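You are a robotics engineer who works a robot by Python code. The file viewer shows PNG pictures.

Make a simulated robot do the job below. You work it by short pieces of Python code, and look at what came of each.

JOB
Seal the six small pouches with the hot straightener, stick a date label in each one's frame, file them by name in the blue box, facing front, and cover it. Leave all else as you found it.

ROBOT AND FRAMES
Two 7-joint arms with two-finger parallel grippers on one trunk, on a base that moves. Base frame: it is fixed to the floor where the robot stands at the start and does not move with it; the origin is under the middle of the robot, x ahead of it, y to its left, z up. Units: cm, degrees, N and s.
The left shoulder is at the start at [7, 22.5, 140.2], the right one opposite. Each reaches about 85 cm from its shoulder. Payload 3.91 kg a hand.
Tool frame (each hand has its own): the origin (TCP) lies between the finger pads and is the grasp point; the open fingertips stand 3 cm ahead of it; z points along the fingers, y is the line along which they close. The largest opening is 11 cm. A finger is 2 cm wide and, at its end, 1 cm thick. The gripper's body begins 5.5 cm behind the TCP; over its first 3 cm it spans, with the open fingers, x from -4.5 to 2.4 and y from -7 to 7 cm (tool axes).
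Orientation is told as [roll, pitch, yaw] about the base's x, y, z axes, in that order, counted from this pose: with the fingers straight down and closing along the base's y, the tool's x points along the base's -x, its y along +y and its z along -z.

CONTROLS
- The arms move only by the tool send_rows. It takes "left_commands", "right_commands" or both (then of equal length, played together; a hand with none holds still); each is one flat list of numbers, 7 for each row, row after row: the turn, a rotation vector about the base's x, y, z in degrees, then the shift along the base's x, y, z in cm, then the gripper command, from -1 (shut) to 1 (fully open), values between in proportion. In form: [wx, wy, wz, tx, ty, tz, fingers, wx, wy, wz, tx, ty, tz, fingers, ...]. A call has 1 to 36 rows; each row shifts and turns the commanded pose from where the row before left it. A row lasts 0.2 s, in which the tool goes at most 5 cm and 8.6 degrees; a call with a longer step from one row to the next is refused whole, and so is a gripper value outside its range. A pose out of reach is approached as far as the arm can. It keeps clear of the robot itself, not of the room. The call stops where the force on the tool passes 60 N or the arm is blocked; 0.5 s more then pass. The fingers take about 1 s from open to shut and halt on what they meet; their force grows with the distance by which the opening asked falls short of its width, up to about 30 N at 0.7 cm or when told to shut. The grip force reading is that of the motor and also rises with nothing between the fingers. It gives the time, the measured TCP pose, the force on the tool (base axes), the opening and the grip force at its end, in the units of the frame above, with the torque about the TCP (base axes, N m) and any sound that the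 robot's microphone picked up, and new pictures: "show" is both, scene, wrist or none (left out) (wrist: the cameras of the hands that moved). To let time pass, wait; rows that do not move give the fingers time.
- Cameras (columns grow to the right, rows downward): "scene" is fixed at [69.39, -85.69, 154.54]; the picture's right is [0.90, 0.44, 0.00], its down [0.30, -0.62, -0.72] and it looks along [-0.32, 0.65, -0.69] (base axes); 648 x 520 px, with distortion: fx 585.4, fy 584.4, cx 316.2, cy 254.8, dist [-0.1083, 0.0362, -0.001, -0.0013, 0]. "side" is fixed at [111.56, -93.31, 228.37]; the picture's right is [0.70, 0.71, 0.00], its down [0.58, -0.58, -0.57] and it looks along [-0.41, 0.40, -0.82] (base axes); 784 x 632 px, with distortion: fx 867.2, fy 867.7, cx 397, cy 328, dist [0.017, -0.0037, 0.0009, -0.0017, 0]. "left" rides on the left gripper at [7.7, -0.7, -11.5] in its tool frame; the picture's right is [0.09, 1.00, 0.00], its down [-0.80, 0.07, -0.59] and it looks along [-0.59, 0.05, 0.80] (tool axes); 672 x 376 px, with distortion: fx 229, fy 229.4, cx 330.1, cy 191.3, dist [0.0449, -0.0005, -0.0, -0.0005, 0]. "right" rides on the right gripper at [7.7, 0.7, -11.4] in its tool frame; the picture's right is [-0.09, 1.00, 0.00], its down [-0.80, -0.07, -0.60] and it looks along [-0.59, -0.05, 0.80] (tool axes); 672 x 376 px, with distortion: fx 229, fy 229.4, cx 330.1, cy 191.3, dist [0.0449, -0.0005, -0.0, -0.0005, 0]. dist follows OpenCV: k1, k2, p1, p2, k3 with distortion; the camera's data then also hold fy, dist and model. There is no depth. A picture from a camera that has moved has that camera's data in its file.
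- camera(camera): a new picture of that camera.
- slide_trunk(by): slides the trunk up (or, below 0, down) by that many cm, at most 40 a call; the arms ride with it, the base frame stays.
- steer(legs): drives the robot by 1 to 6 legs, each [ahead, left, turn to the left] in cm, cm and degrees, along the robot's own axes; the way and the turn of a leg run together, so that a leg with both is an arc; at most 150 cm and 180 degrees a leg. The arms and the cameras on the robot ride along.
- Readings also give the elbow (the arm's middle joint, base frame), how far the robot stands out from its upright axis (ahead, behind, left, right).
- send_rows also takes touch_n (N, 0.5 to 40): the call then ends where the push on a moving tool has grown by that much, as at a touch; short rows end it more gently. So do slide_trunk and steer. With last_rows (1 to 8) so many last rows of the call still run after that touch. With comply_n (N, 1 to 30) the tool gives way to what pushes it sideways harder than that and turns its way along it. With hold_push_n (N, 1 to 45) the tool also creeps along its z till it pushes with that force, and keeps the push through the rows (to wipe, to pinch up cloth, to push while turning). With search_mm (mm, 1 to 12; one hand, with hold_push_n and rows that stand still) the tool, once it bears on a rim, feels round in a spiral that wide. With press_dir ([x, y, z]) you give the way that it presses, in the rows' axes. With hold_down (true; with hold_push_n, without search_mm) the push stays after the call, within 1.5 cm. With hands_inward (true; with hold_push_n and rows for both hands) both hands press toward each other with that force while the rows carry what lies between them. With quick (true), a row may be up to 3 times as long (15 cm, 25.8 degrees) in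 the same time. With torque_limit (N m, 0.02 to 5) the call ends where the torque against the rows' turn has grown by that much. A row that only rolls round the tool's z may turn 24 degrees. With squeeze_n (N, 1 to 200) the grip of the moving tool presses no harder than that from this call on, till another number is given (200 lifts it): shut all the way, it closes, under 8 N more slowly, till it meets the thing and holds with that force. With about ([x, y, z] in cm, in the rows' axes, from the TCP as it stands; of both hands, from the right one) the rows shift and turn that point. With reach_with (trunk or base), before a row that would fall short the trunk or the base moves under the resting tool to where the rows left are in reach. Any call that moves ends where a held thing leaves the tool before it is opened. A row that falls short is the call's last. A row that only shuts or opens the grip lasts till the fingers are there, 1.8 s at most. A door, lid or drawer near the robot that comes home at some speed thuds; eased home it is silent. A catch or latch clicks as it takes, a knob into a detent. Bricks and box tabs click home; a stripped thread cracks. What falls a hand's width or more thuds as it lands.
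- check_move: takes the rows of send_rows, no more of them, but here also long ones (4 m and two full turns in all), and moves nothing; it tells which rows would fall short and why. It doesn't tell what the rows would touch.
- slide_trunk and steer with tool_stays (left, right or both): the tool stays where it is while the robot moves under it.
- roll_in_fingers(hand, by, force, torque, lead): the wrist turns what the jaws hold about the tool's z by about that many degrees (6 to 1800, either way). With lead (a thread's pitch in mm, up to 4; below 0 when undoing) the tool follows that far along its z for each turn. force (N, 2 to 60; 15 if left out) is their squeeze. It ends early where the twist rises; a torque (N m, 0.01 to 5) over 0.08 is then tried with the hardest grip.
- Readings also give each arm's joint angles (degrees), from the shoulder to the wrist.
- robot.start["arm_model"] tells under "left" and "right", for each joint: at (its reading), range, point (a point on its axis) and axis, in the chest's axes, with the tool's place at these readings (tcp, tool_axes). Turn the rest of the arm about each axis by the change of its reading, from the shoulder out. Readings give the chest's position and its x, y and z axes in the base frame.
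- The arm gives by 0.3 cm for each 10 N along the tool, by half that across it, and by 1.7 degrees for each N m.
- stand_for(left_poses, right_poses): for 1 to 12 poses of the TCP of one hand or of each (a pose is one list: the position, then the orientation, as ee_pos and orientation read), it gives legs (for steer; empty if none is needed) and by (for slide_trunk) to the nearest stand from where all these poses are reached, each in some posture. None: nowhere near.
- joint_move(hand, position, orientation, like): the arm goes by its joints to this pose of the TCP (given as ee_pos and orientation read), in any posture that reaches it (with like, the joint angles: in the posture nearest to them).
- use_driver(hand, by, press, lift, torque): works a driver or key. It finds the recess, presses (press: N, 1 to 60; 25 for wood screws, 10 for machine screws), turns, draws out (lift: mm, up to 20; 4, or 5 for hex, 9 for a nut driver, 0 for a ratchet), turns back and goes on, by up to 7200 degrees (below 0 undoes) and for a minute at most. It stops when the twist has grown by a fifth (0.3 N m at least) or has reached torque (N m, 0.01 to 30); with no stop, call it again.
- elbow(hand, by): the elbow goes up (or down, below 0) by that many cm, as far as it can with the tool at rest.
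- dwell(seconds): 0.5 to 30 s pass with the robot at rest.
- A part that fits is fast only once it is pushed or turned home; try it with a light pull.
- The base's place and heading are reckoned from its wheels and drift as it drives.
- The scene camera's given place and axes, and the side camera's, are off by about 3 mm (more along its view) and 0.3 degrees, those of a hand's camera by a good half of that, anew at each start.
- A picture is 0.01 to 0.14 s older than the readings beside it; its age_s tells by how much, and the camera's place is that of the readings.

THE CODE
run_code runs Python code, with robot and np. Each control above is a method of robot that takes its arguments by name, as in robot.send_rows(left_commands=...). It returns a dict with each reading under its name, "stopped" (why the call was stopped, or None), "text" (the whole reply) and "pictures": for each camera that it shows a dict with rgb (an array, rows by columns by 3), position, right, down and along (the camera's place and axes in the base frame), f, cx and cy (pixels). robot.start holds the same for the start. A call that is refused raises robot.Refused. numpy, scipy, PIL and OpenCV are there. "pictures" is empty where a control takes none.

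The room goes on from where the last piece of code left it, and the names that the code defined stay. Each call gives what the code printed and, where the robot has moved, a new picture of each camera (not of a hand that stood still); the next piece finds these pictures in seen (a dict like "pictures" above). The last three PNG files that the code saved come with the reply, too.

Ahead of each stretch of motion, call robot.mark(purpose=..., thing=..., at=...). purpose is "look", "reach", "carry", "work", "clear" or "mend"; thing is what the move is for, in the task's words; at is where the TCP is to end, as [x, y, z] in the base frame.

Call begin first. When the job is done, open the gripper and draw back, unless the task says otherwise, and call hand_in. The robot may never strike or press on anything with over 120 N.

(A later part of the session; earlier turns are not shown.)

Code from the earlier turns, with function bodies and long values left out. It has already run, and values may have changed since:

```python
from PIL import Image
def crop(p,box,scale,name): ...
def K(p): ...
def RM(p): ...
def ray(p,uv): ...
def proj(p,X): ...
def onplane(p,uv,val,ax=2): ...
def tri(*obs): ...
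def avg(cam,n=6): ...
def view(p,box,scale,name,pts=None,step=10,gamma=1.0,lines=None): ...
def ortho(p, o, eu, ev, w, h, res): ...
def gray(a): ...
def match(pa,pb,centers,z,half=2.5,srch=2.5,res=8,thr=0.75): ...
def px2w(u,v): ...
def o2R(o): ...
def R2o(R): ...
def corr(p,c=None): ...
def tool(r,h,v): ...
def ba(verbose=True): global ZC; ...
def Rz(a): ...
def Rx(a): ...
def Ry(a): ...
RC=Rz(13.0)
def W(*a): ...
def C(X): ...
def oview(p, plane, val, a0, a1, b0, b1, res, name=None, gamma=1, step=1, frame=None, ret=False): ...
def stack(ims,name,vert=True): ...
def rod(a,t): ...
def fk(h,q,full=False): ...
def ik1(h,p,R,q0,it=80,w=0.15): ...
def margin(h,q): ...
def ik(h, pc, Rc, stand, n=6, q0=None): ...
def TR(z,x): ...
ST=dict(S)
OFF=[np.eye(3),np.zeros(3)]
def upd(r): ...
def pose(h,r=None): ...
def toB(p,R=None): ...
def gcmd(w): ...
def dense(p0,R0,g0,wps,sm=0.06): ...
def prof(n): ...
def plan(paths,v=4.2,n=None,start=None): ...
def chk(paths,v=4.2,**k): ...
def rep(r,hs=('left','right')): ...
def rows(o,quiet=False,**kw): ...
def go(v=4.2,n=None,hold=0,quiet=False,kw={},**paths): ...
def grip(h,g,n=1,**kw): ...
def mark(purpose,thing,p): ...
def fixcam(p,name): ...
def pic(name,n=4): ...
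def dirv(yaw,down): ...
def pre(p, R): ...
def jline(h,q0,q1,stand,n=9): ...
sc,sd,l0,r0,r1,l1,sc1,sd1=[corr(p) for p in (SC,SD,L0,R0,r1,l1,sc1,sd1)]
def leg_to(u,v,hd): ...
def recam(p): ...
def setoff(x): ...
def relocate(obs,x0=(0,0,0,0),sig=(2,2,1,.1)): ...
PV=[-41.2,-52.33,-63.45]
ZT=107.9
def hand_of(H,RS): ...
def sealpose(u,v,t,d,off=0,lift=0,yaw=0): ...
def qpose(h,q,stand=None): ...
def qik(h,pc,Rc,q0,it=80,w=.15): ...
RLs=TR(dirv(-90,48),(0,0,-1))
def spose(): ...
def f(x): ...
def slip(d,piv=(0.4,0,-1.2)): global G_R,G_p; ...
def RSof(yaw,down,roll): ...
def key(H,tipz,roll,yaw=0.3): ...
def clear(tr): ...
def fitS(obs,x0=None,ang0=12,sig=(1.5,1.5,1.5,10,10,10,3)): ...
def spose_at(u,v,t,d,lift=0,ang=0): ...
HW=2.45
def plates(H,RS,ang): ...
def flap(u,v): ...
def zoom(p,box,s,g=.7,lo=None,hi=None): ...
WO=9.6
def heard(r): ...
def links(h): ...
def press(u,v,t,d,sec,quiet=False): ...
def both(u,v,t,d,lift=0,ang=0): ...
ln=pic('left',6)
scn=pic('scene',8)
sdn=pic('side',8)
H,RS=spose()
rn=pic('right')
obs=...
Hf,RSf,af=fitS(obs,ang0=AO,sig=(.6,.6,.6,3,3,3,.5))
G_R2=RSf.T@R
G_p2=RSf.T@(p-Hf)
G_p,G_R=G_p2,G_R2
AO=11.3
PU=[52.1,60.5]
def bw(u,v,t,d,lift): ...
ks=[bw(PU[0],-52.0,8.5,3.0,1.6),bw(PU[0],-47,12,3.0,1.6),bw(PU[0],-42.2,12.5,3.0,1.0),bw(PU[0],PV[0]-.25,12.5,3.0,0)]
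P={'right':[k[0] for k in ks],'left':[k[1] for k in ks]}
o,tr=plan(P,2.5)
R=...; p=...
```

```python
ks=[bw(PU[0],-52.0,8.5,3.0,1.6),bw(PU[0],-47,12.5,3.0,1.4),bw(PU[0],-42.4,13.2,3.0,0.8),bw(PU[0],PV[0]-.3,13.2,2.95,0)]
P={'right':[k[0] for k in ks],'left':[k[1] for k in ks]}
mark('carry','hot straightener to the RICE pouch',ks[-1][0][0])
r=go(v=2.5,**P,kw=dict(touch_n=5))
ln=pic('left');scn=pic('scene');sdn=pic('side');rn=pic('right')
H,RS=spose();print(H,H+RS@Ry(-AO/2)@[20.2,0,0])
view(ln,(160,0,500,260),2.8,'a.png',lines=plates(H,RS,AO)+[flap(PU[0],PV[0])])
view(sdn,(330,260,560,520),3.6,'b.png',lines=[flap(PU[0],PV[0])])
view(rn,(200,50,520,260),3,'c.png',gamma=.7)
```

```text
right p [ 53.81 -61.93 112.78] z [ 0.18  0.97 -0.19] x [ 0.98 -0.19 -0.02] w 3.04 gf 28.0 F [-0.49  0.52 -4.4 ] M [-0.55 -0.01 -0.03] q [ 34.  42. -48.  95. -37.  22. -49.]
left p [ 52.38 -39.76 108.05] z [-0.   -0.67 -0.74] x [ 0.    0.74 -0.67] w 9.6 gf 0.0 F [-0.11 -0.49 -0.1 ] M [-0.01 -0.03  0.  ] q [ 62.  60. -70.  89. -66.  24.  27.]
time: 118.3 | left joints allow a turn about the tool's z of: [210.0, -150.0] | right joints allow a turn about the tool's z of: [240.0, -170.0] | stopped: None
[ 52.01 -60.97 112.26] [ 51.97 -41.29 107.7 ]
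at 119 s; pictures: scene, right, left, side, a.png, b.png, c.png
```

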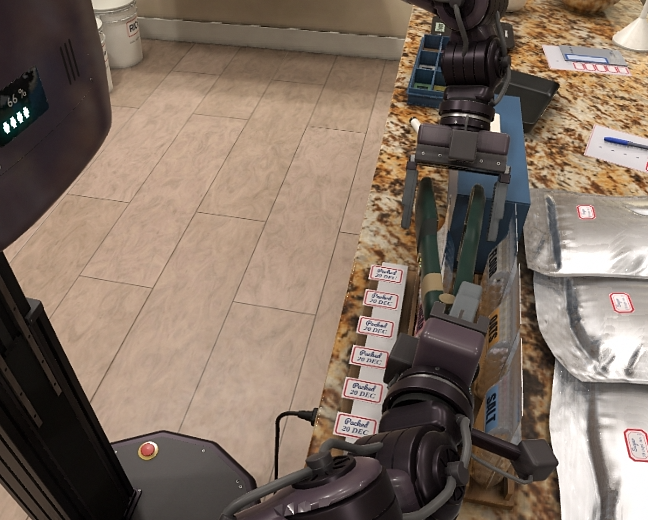

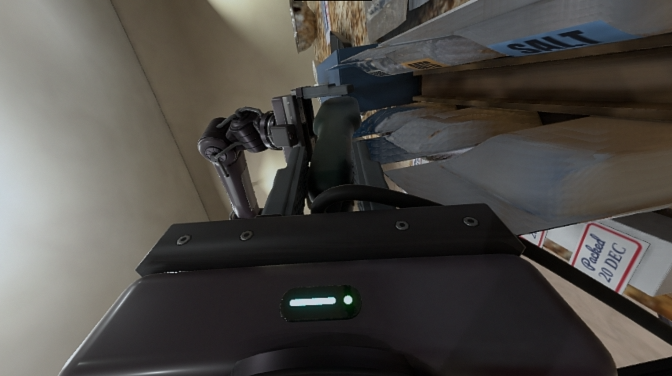

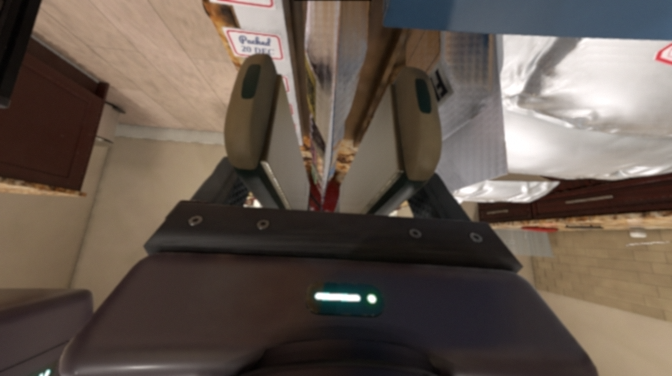

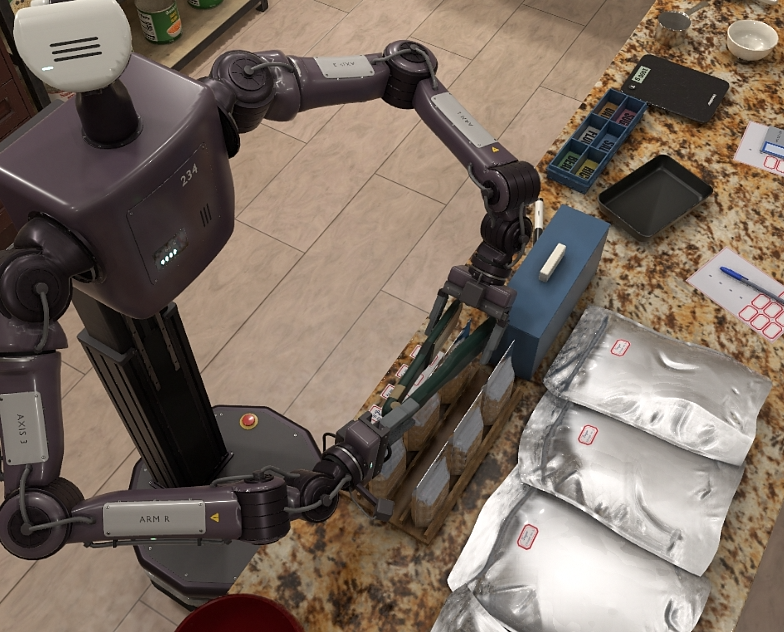

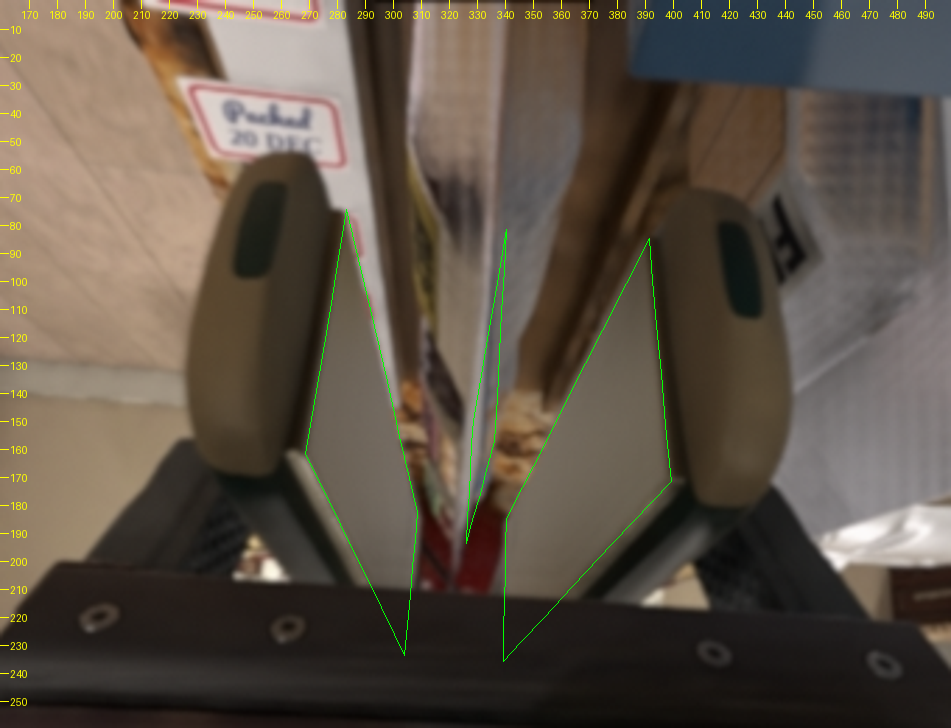

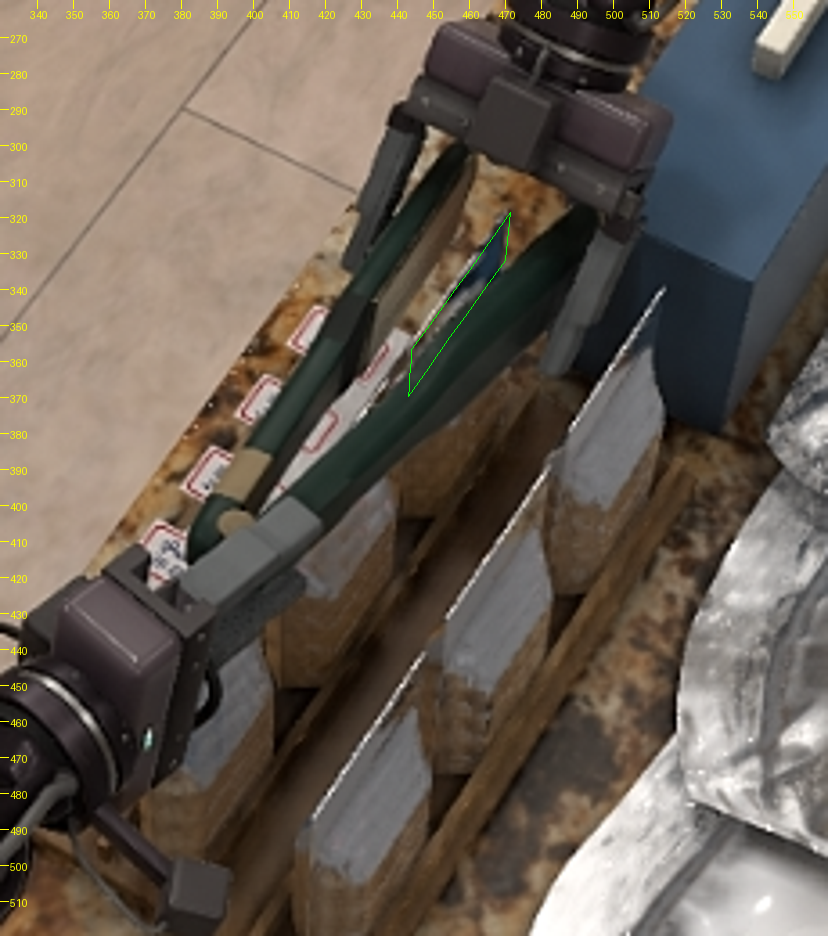

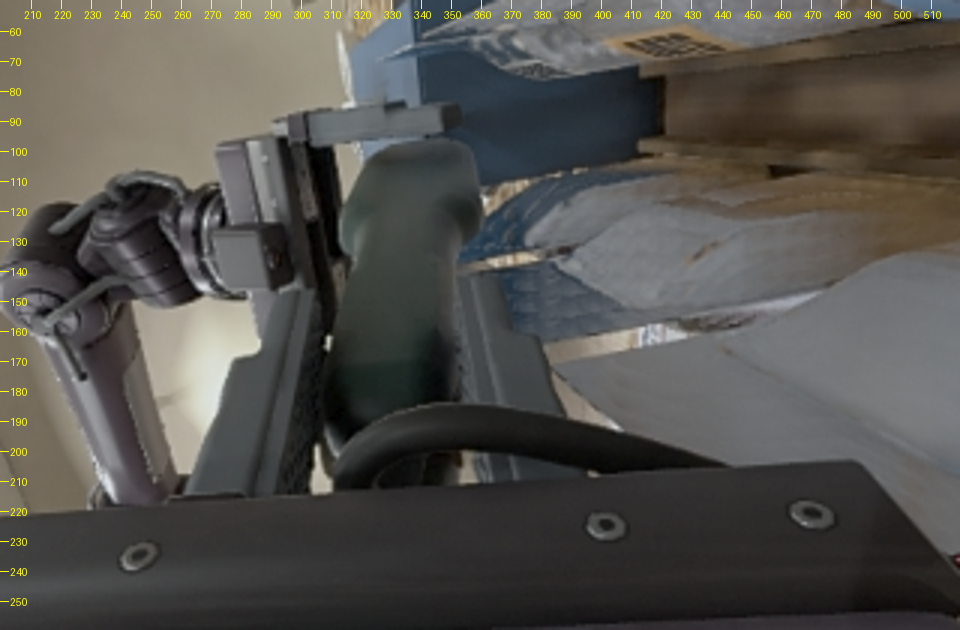

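```python
mark('work','seal the RICE pouch',both(PU[0],PV[0]-.3,13.2,3.0)[1][0])
t0=ST['time']
q=press(PU[0],PV[0]-.25,13.2,3.0,5.3)
print(ST['time']-t0)
ln2=pic('left')
view(q['left'],(160,0,500,260),2.8,'a.png',lines=[flap(PU[0],PV[0])])
view(ln2,(160,0,500,260),2.8,'b.png')
view(q['scene'],(370,130,540,330),4.5,'c.png',gamma=.8)
```

```text
left p [ 52.01 -40.01 108.23] z [ 0.01 -0.66 -0.75] x [-0.01  0.75 -0.66] w 4.0 gf 28.0 F [0.97 3.78 1.2 ] M [ 0.   -0.07  0.25] q [ 61.  61. -70.  90. -66.  24.  28.]
right p [ 54.14 -62.08 112.48] z [ 0.09  0.98 -0.18] x [ 0.99 -0.1  -0.04] w 3.04 gf 27.7 F [-1.43 -3.98 -2.2 ] M [-0.32  0.16  0.02] q [ 38.  40. -51.  90. -42.  28. -51.]
time: 120.5 | left joints allow a turn about the tool's z of: [210.0, -150.0] | right joints allow a turn about the tool's z of: [240.0, -170.0] | heard: click | stopped: None
held 3.98 28.1 [] [ 0.06  3.37 -1.2 ] [-1.51 -3.86 -1.8 ]
open [] 126.1 3.04
7.799999999999997
at 126 s; pictures: scene, side, a.png, b.png, c.png
```

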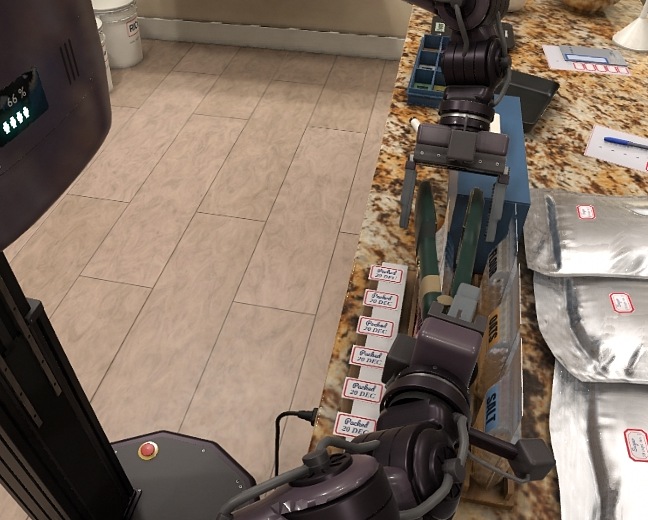

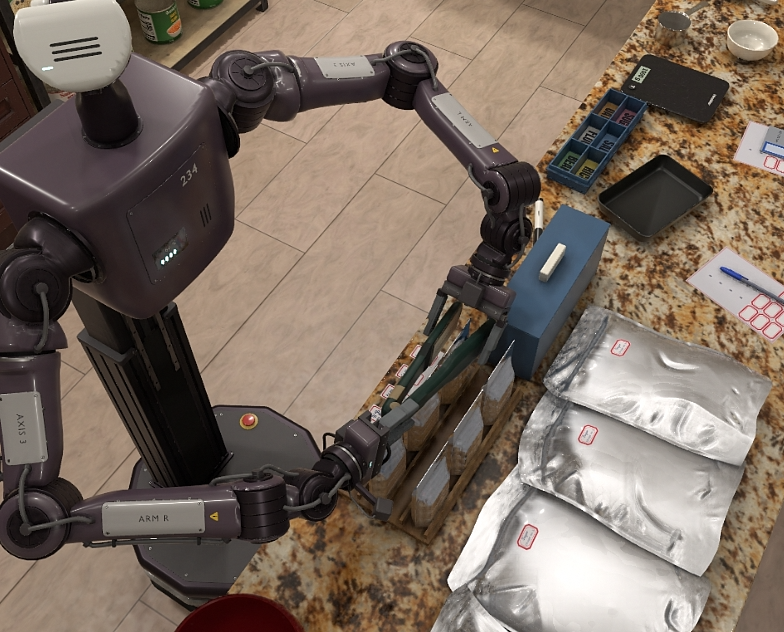

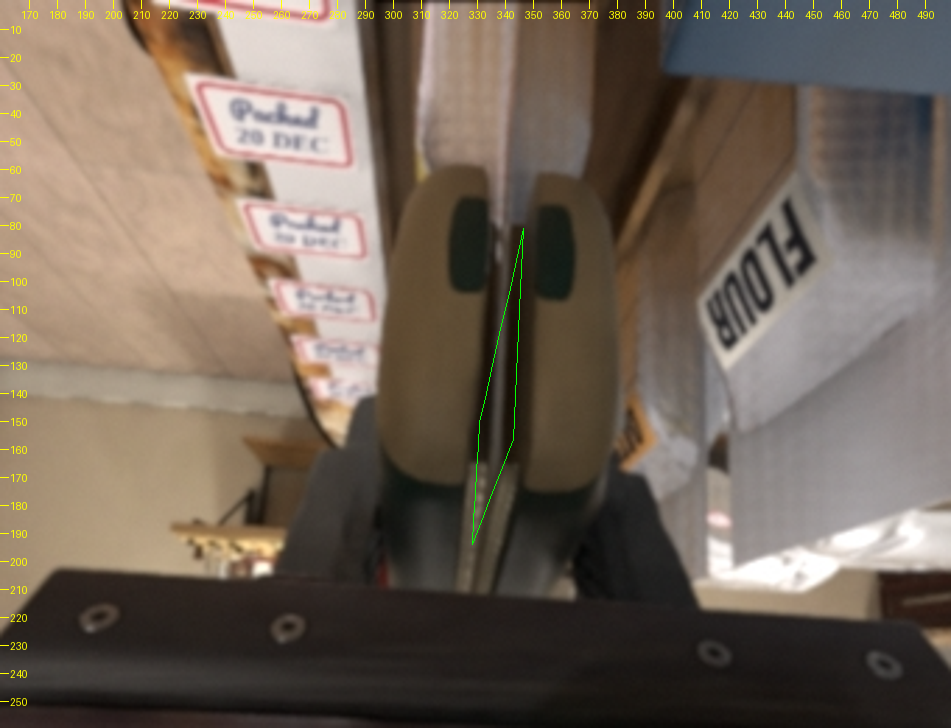

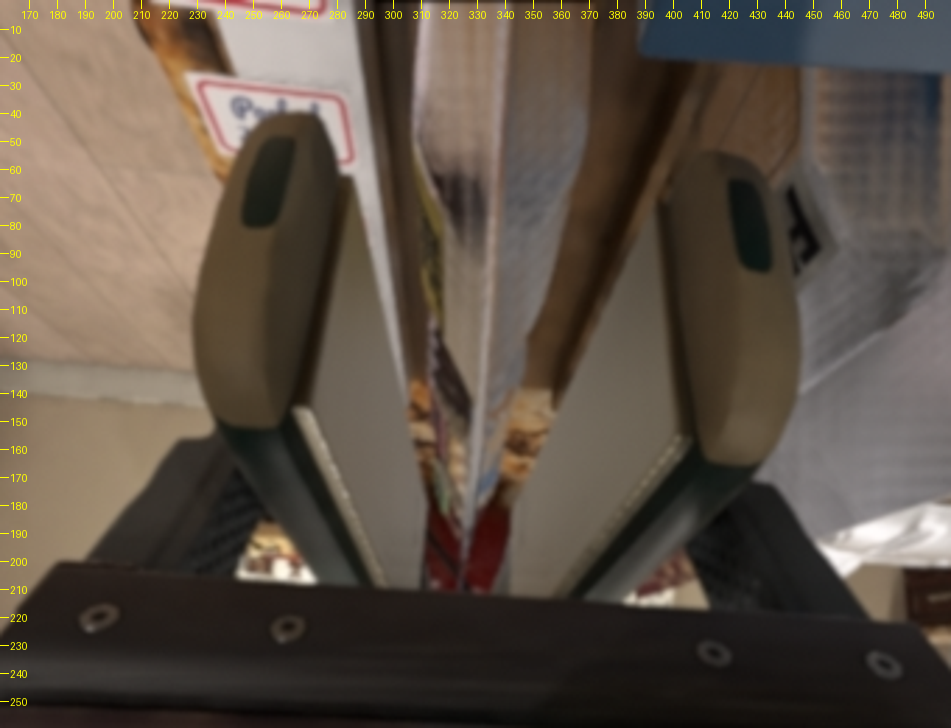

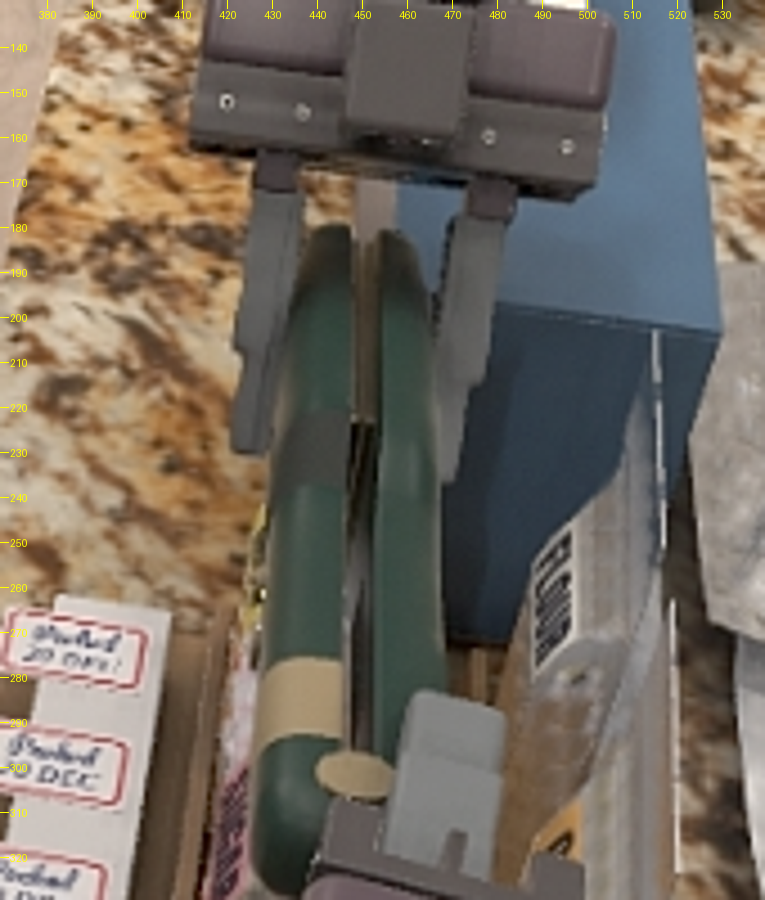

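```python
print(pose('left'),pose('right'))
H,RS=spose();print(H,H+RS@Ry(-AO/2)@[20.2,0,0],RS)
ln=ln2;scn=pic('scene');sdn=pic('side')
view(ln,(230,20,460,220),4.2,'a.png',lines=plates(H,RS,AO)+[flap(PU[0],PV[0])])
view(sdn,(360,280,520,440),5.5,'b.png',pts=[W(H+RS@[0,-1.65,0])],lines=plates(H,RS,AO))
view(scn,(380,150,520,330),5,'c.png',pts=[W(H+RS@[0,-1.65,0])],lines=plates(H,RS,AO))
```

```text
(array([ 52.06, -40.09, 108.22]), array([[ 0.01,  1.  , -0.01],
       [ 0.74, -0.01, -0.67],
       [-0.67, -0.  , -0.74]])) (array([ 53.66, -61.92, 112.51]), array([[ 0.98, -0.05,  0.18],
       [-0.19, -0.2 ,  0.96],
       [-0.01, -0.98, -0.2 ]]))
[ 51.87 -60.95 111.97] [ 51.92 -41.35 107.1 ] [[ 0.1  -0.   -0.99]
 [ 0.97 -0.24  0.1 ]
 [-0.24 -0.97 -0.02]]
at 126 s; pictures: a.png, b.png, c.png
```

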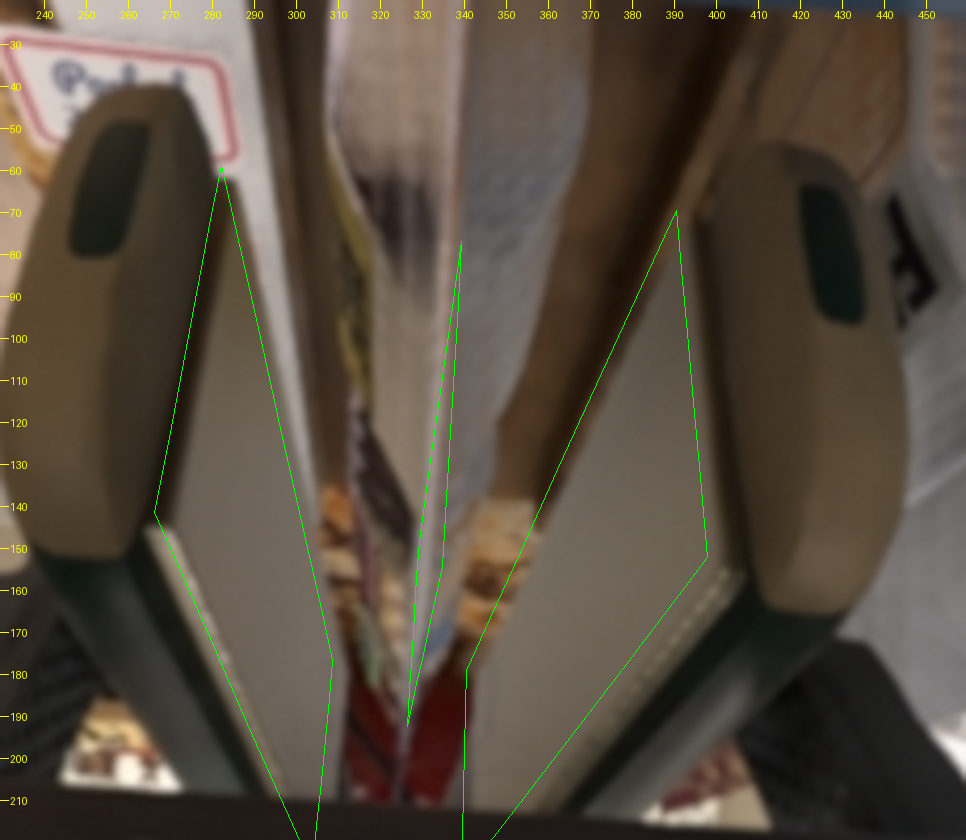

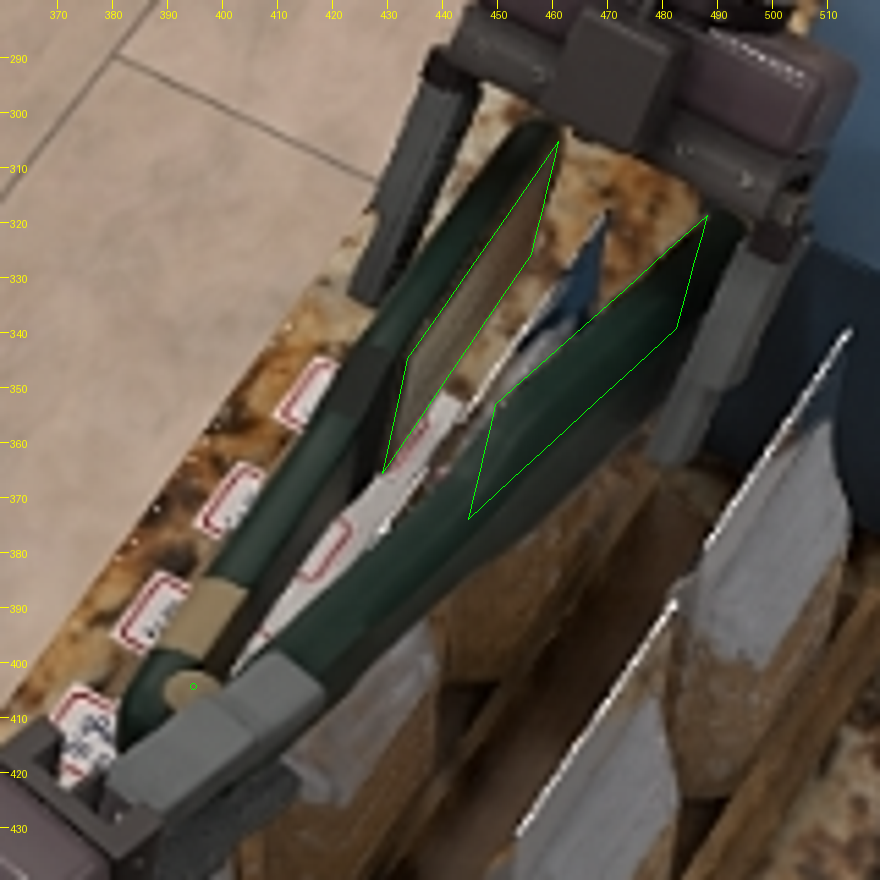

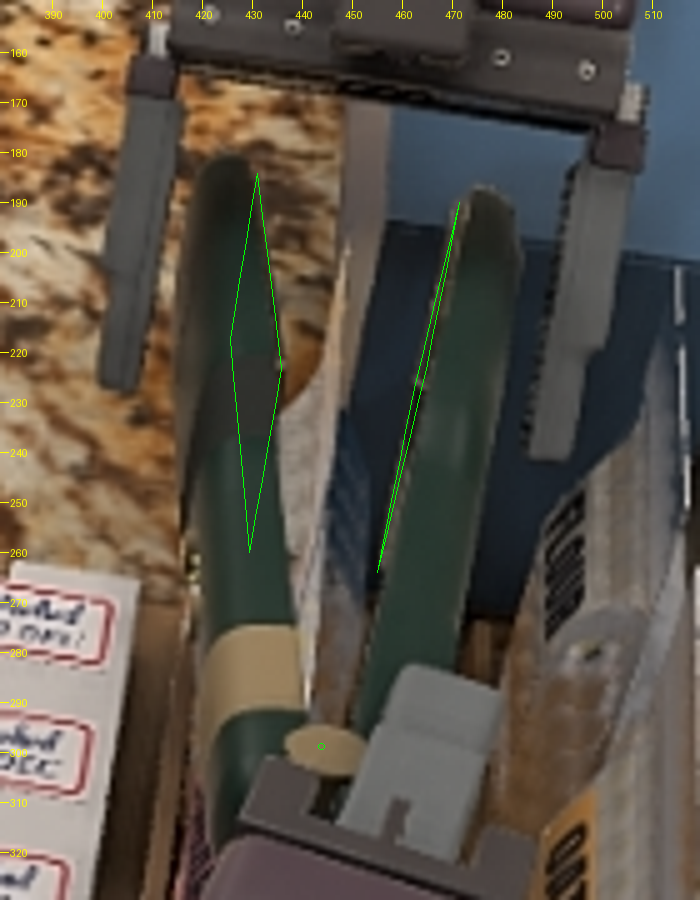

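```python
T=13.2;V=PV[0]-.3
ks=[bw(PU[0],V,T,3,3.6),bw(PU[0]+1.2,V,T,3,5.3),bw(PU[1]-1.2,V,T,3,5.3),bw(PU[1],V,T,3,3.6)]
P={'right':[k[0] for k in ks],'left':[k[1] for k in ks]}
k=bw(PU[1],V,T,2.95,0)
# keep the lift vertical until the jaws are above the flap
ks=[bw(PU[0],V,T,3,3.0),bw(PU[0]+.3,V,T,3,5.2),bw((PU[0]+PU[1])/2,V,T,3,5.8),bw(PU[1]-.3,V,T,3,5.2),bw(PU[1],V,T,3,3.0)]
P={'right':[k[0] for k in ks],'left':[k[1] for k in ks]}
chk({'right':P['right']+[k[0]],'left':P['left']+[k[1]]},v=2.5)
mark('carry','hot straightener to the FLOUR pouch',k[0][0])
r=go(v=2.6,**P,quiet=True)
if not r['stopped']:
    r=go(right=[k[0]],left=[k[1]],n=4,kw=dict(touch_n=4))
ln=pic('left');sdn=pic('side');rn=pic('right')
H,RS=spose();print(H,H+RS@Ry(-AO/2)@[20.2,0,0])
view(ln,(160,0,500,260),2.8,'a.png',lines=plates(H,RS,AO)+[flap(PU[1],PV[0])])
view(sdn,(360,260,590,520),3.6,'b.png',lines=[flap(PU[1],PV[0])])
```

```text
10 rows: every row is in reach
right p [ 62.22 -62.26 112.69] z [ 0.18  0.97 -0.19] x [ 0.98 -0.19 -0.02] w 3.04 gf 28.2 F [-0.12 -0.07 -3.5 ] M [-0.55  0.03 -0.04] q [ 47.  33. -53.  74. -42.  30. -52.]
left p [ 60.39 -40.23 108.19] z [ 0.   -0.67 -0.74] x [-0.    0.74 -0.67] w 9.63 gf 0.1 F [-0.23 -0.56  0.5 ] M [-0.04 -0.02 -0.03] q [ 76.  46. -84.  64. -68.  33.  21.]
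time: 130.7 | left joints allow a turn about the tool's z of: [230.0, -160.0] | right joints allow a turn about the tool's z of: [250.0, -180.0] | stopped: None
[ 60.42 -61.29 112.18] [ 60.42 -41.6  107.68]
at 131 s; pictures: scene, right, left, side, a.png, b.png
```

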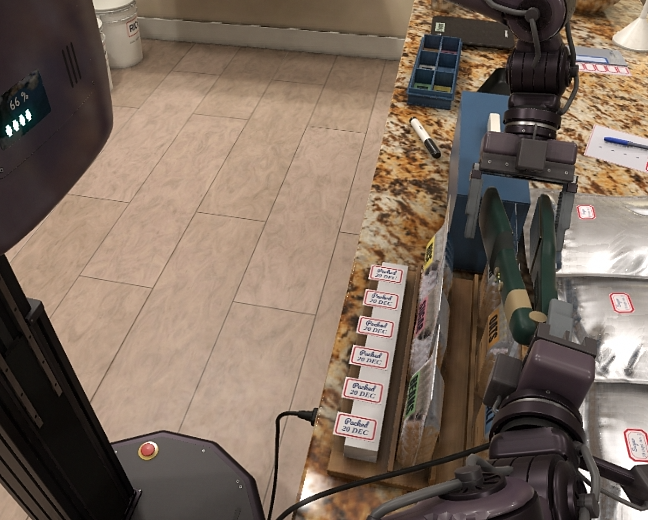

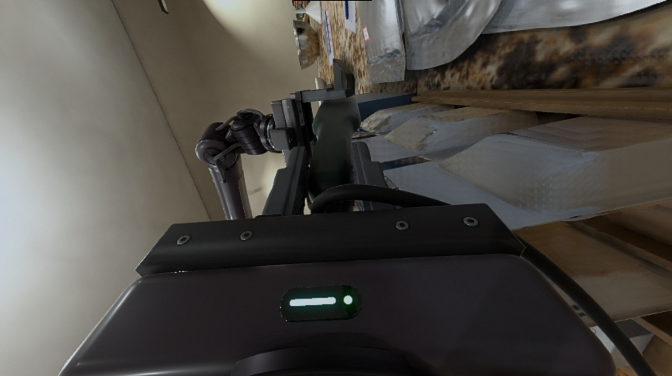

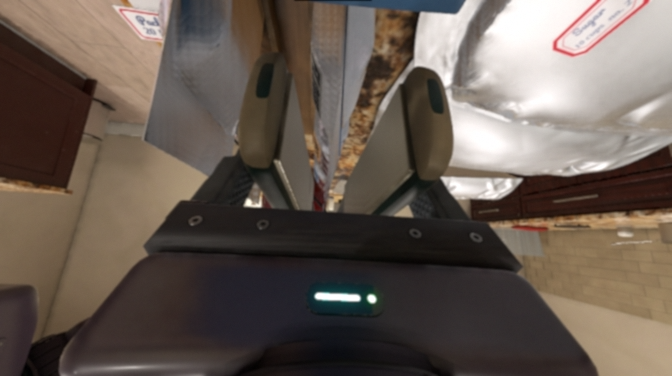

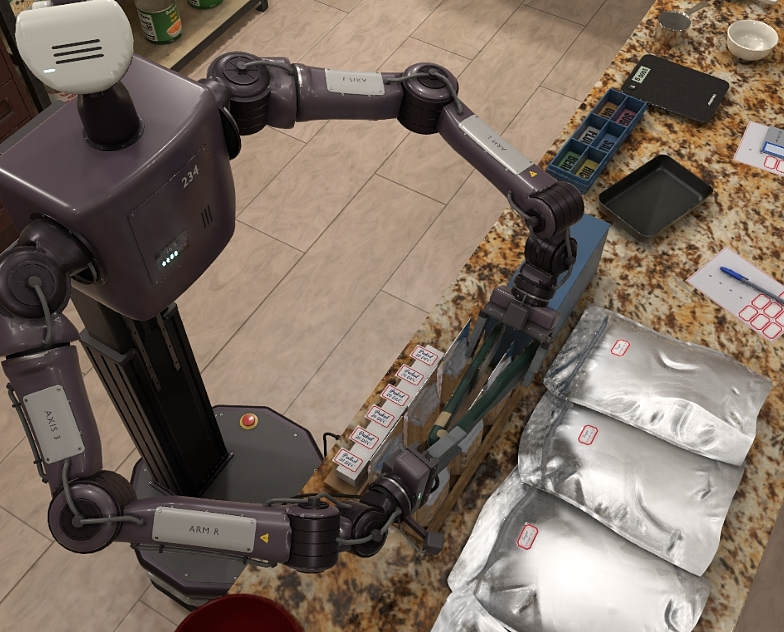

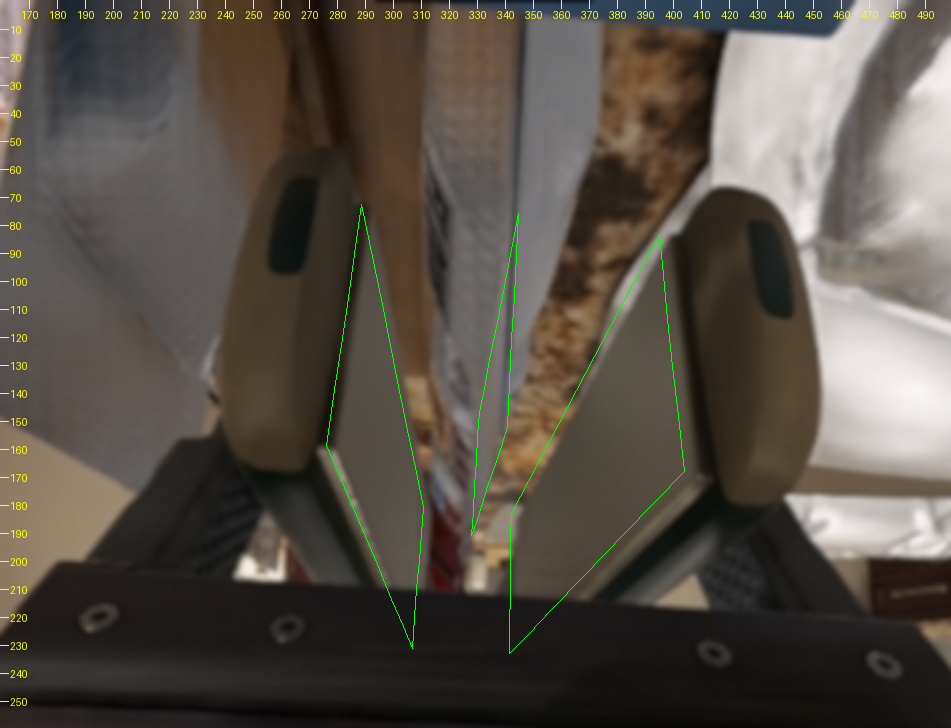

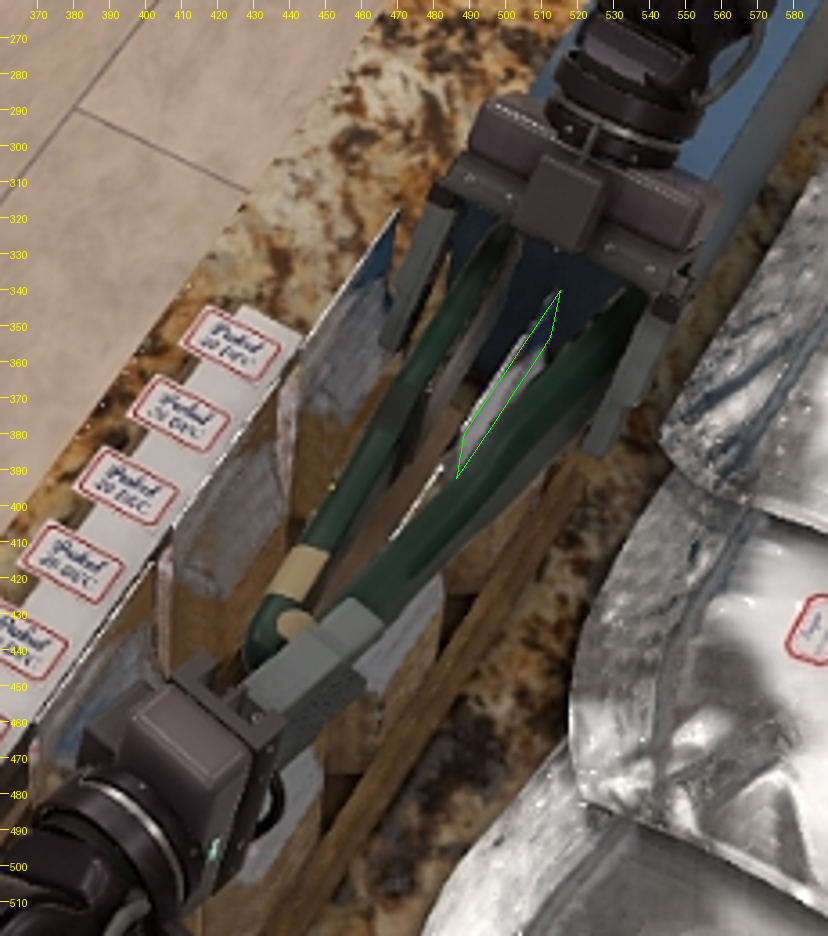

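```python
lnn=pic('left',12)
a=oview(lnn,'u',52.1,-35,-48,109.5,98,60,ret=True)
b=oview(q['left'],'u',60.5,-35,-48,109.5,98,60,ret=True)
def enh(im,lo,hi): return Image.fromarray(np.clip((np.array(im).astype(float)-lo)*255/(hi-lo),0,255).astype(np.uint8))
enh(a,40,150).save('a.png');enh(b,70,190).save('b.png')
view(lnn,(110,0,290,220),4.5,'c.png',gamma=.7)
```

```text
at 131 s; pictures: a.png, b.png, c.png
```

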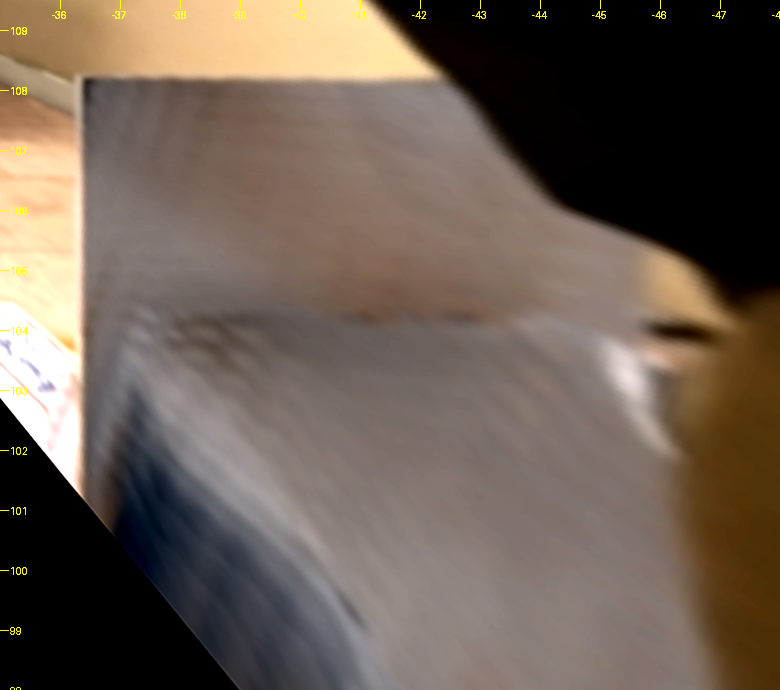

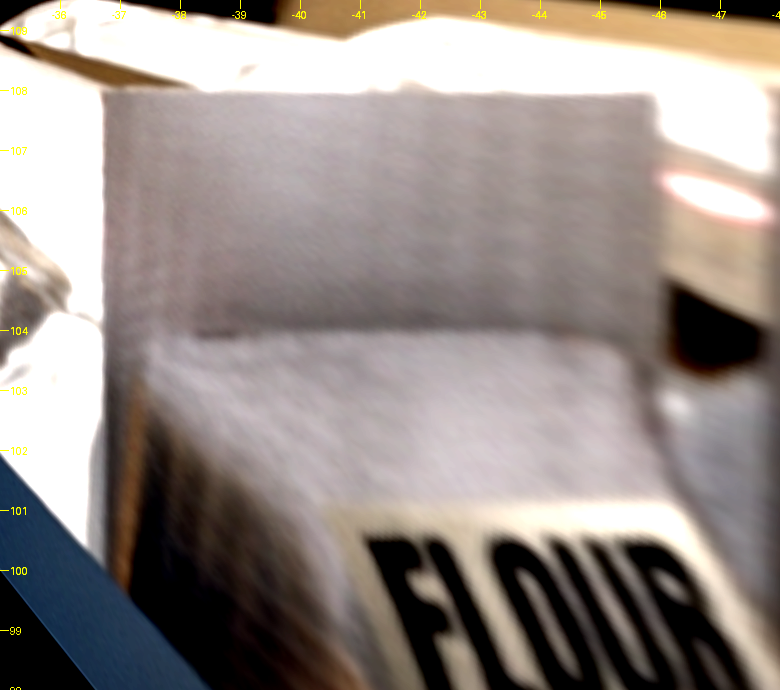

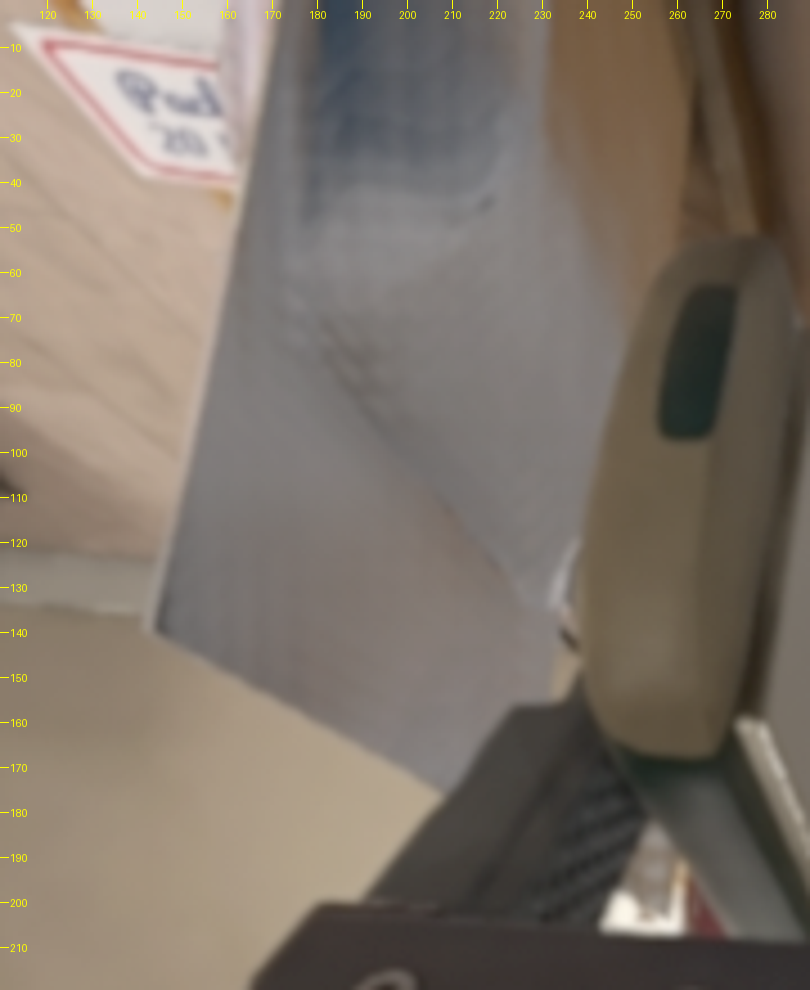

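```python
mark('work','seal the FLOUR pouch',both(PU[1],PV[0]-.3,13.2,3.0)[1][0])
def press2(u,v,t,d,sec):
    pr,pl=both(u,v,t,d,0,0.3)
    o,_=plan({'left':[(pl[0],RLs,gcmd(3.8))],'right':[pr]},n=5)
    o0={h:a.copy() for h,a in o.items()}
    o={h:np.r_[a,np.tile([0,0,0,0,0,0,-1],(1,1))] for h,a in o.items()};o['left'][5:,6]=gcmd(2.6)
    r=rows(o)
    if r['stopped']: return None
    r=upd(robot.dwell(seconds=max(.5,sec-1.0)));print('held',ST['left_grip_width'],ST['left_gripper_force'],heard(r),RC.T@ST['left_ft_force'],RC.T@ST['right_ft_force'])
    H,RS=spose();print('centre',H+RS@[20.2,0,0])
    q={n:fixcam(robot.camera(camera=n)['pictures'][n],n) for n in ('scene','left')}
    # reopen: undo only the swing of the lower jaw
    a,b=both(u,v,t,d,0,0.3)[0],both(u,v,t,d,0,AO)[0]
    o,_=plan({'left':[(pl[0],RLs,gcmd(WO))],'right':[b]},n=5,start={'left':(pl[0],RLs),'right':a})
    r=rows(o,quiet=True);print('open',heard(r),ST['time'],ST['right_grip_width'])
    return q
q=press2(PU[1],PV[0]-.3,13.2,3.05,5.3)
view(q['left'],(110,0,500,260),2.5,'a.png',lines=[flap(PU[1],PV[0])])
view(q['scene'],(440,130,610,380),4,'c.png',gamma=.8)
```

```text
left p [ 60.51 -39.79 108.3 ] z [ 0.01 -0.67 -0.75] x [-0.    0.75 -0.67] w 4.0 gf 28.2 F [1.15 1.89 0.3 ] M [0.22 0.01 0.25] q [ 76.  45. -84.  64. -68.  32.  20.]
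right p [ 62.5  -62.01 112.7 ] z [ 0.09  0.98 -0.19] x [ 0.99 -0.1  -0.04] w 3.04 gf 28.3 F [-0.46 -1.12 -1.9 ] M [-0.34  0.06 -0.03] q [ 52.  30. -58.  66. -47.  37. -55.]
time: 132.9 | left joints allow a turn about the tool's z of: [230.0, -160.0] | right joints allow a turn about the tool's z of: [250.0, -190.0] | heard: click | stopped: None
held 4.0 27.7 [] [0.79 1.66 0.1 ] [-1.44 -2.23 -0.9 ]
centre [ 60.6  -41.51 107.55]
open [] 138.8 3.03
at 139 s; pictures: scene, side, a.png, c.png
```

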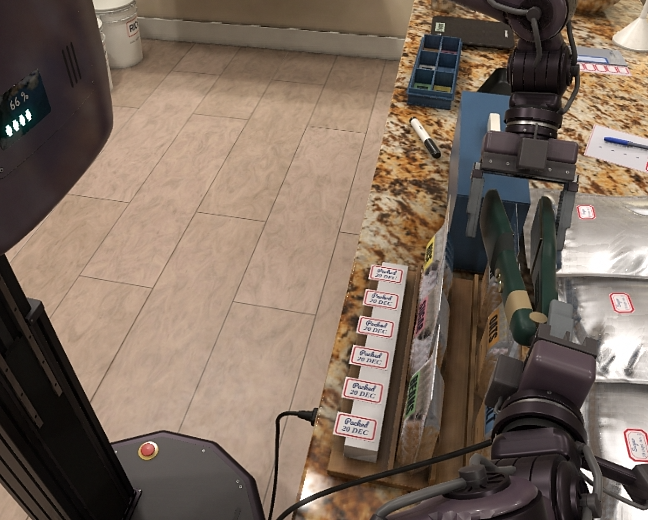

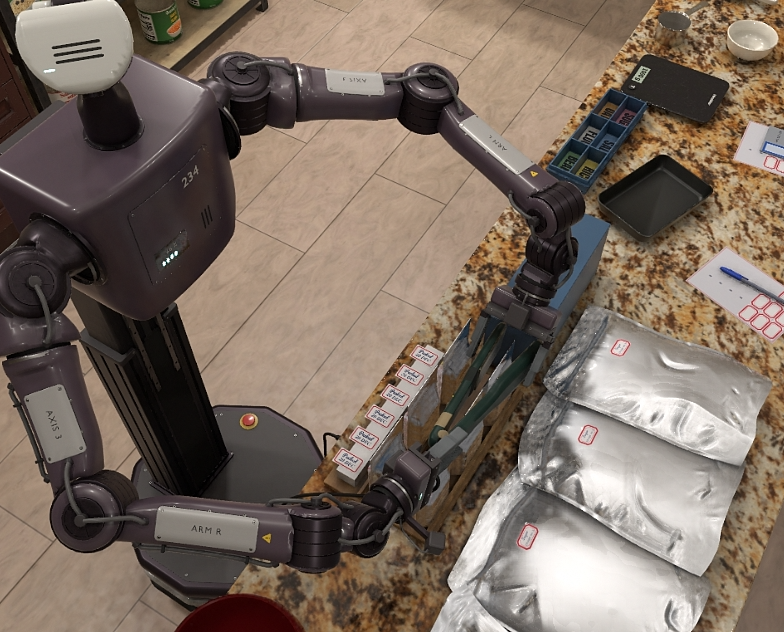

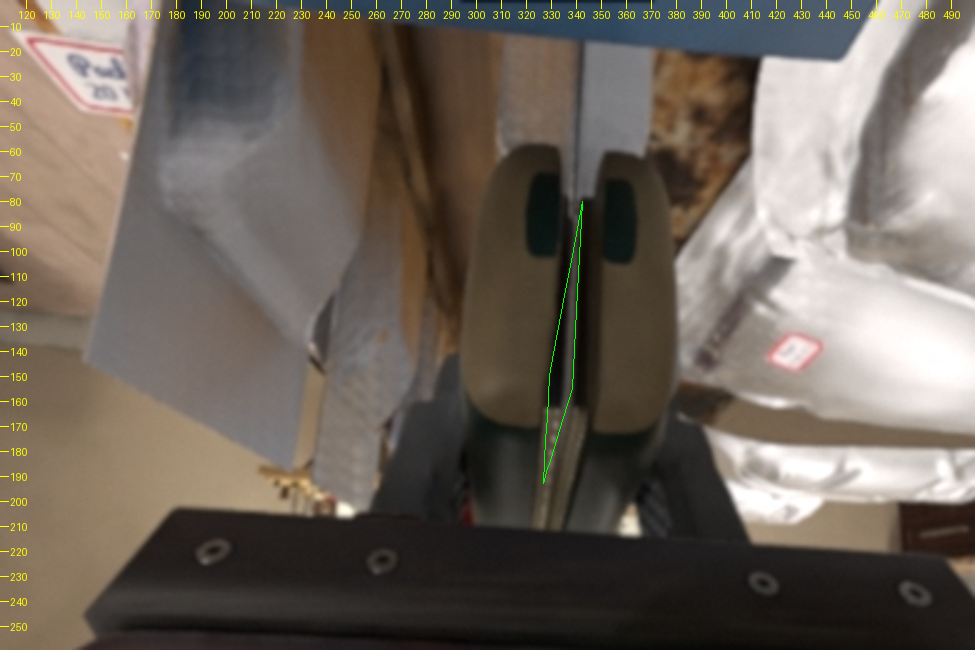

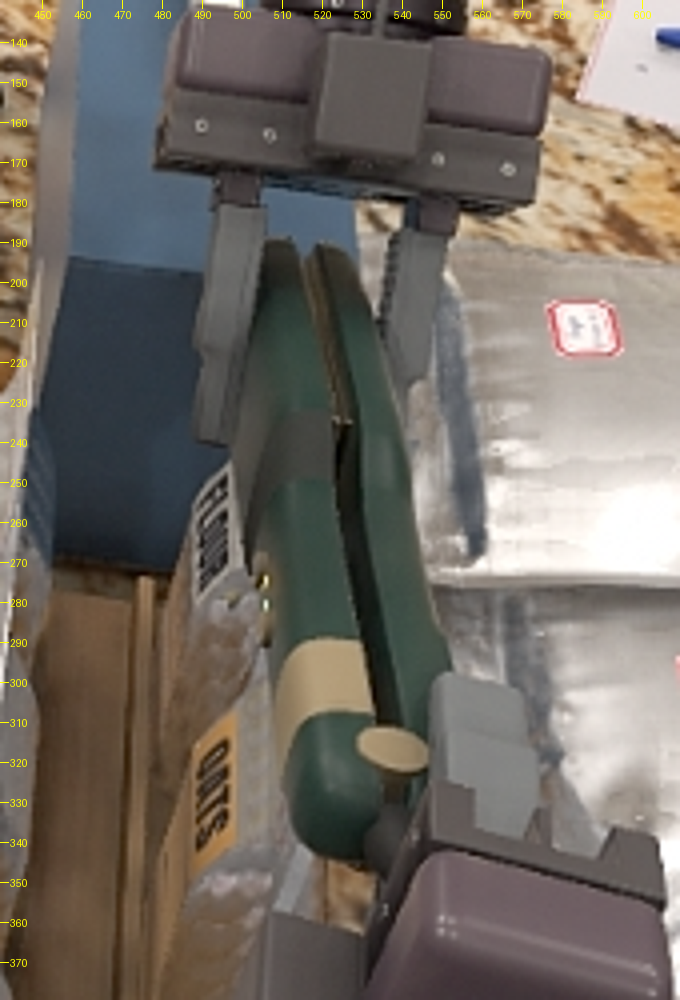

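```python
U=PU[1]
ks=[bw(U,-42.6,13.2,3.0,0.8),bw(U,-47,12.5,3.0,1.4),bw(U,-52.0,9,3.0,1.6)]
k=bw(U,PV[1],5.5,3.5,0)
P={'right':[a[0] for a in ks]+[k[0]],'left':[a[1] for a in ks]+[k[1]]}
chk(P,v=2.5)
o,tr=plan(P,2.5)
q0=np.array(ST['right_joint angles'])
for p,R in zip(*tr['right']):
    q0,e=qik('right',p,R,q0)
    _,_,PP,A=fk('right',q0,True);B=np.array(ST['chest axes']).T
    L=np.array([RC.T@(OFF[0]@(B@x+ST['chest position'])+OFF[1]) for x in PP[3:7]])
    print(p,(p+R@[0,5.6,-5.5]).round(1),(p+R@[0,2.6,3]).round(1),L.round(1).tolist())
```

```text
9 rows: every row is in reach
[ 62.45 -62.01 112.44] [ 61.2 -68.3 108. ] [ 62.9 -59.6 109.3] [[30.5, -98.7, 123.3], [55.6, -85.5, 120.3], [59.1, -80.4, 116.0], [60.0, -75.0, 115.0]]
[ 62.37 -62.48 112.9 ] [ 61.1 -68.8 108.4] [ 62.8 -60.1 109.8] [[30.4, -99.4, 123.8], [55.3, -85.9, 120.7], [59.0, -80.8, 116.5], [59.9, -75.5, 115.5]]
[ 62.3  -63.67 113.42] [ 61. -70. 109.] [ 62.7 -61.2 110.3] [[30.0, -100.3, 124.3], [55.1, -86.9, 121.2], [58.8, -82.0, 117.0], [59.8, -76.7, 116.0]]
[ 62.3  -65.66 113.62] [ 61.  -72.  109.1] [ 62.7 -63.2 110.5] [[29.5, -101.3, 124.9], [54.9, -88.7, 121.5], [58.8, -84.0, 117.1], [59.8, -78.7, 116.1]]
[ 62.3  -67.99 113.69] [ 61.  -74.3 109.1] [ 62.7 -65.5 110.6] [[29.0, -102.4, 125.4], [54.8, -90.8, 121.5], [58.8, -86.4, 117.0], [59.8, -81.1, 116.1]]
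[ 62.3  -70.31 113.47] [ 61.  -76.5 108.8] [ 62.7 -67.8 110.4] [[28.4, -103.2, 125.7], [54.6, -92.9, 121.1], [58.8, -88.8, 116.4], [59.8, -83.4, 115.5]]
[ 62.3  -72.56 112.88] [ 61.  -78.6 108. ] [ 62.7 -69.9 109.9] [[28.0, -103.6, 125.9], [54.6, -94.8, 120.2], [58.8, -91.1, 115.3], [59.8, -85.7, 114.6]]
[ 62.3  -73.33 111.18] [ 61.  -79.2 106.1] [ 62.7 -70.6 108.3] [[28.0, -103.1, 125.1], [54.6, -95.4, 117.9], [58.8, -91.9, 112.8], [59.8, -86.6, 112.4]]
[ 62.3  -73.45 109.85] [ 61.  -79.2 104.6] [ 62.7 -70.7 107.1] [[28.2, -102.5, 124.6], [54.6, -95.4, 116.4], [58.8, -92.1, 111.1], [59.8, -86.7, 110.8]]
[ 62.3  -73.47 109.18] [ 61.  -79.1 103.9] [ 62.7 -70.7 106.4] [[28.3, -102.1, 124.3], [54.7, -95.4, 115.6], [58.8, -92.1, 110.3], [59.8, -86.7, 110.0]]
at 139 s; pictures: scene, side
```

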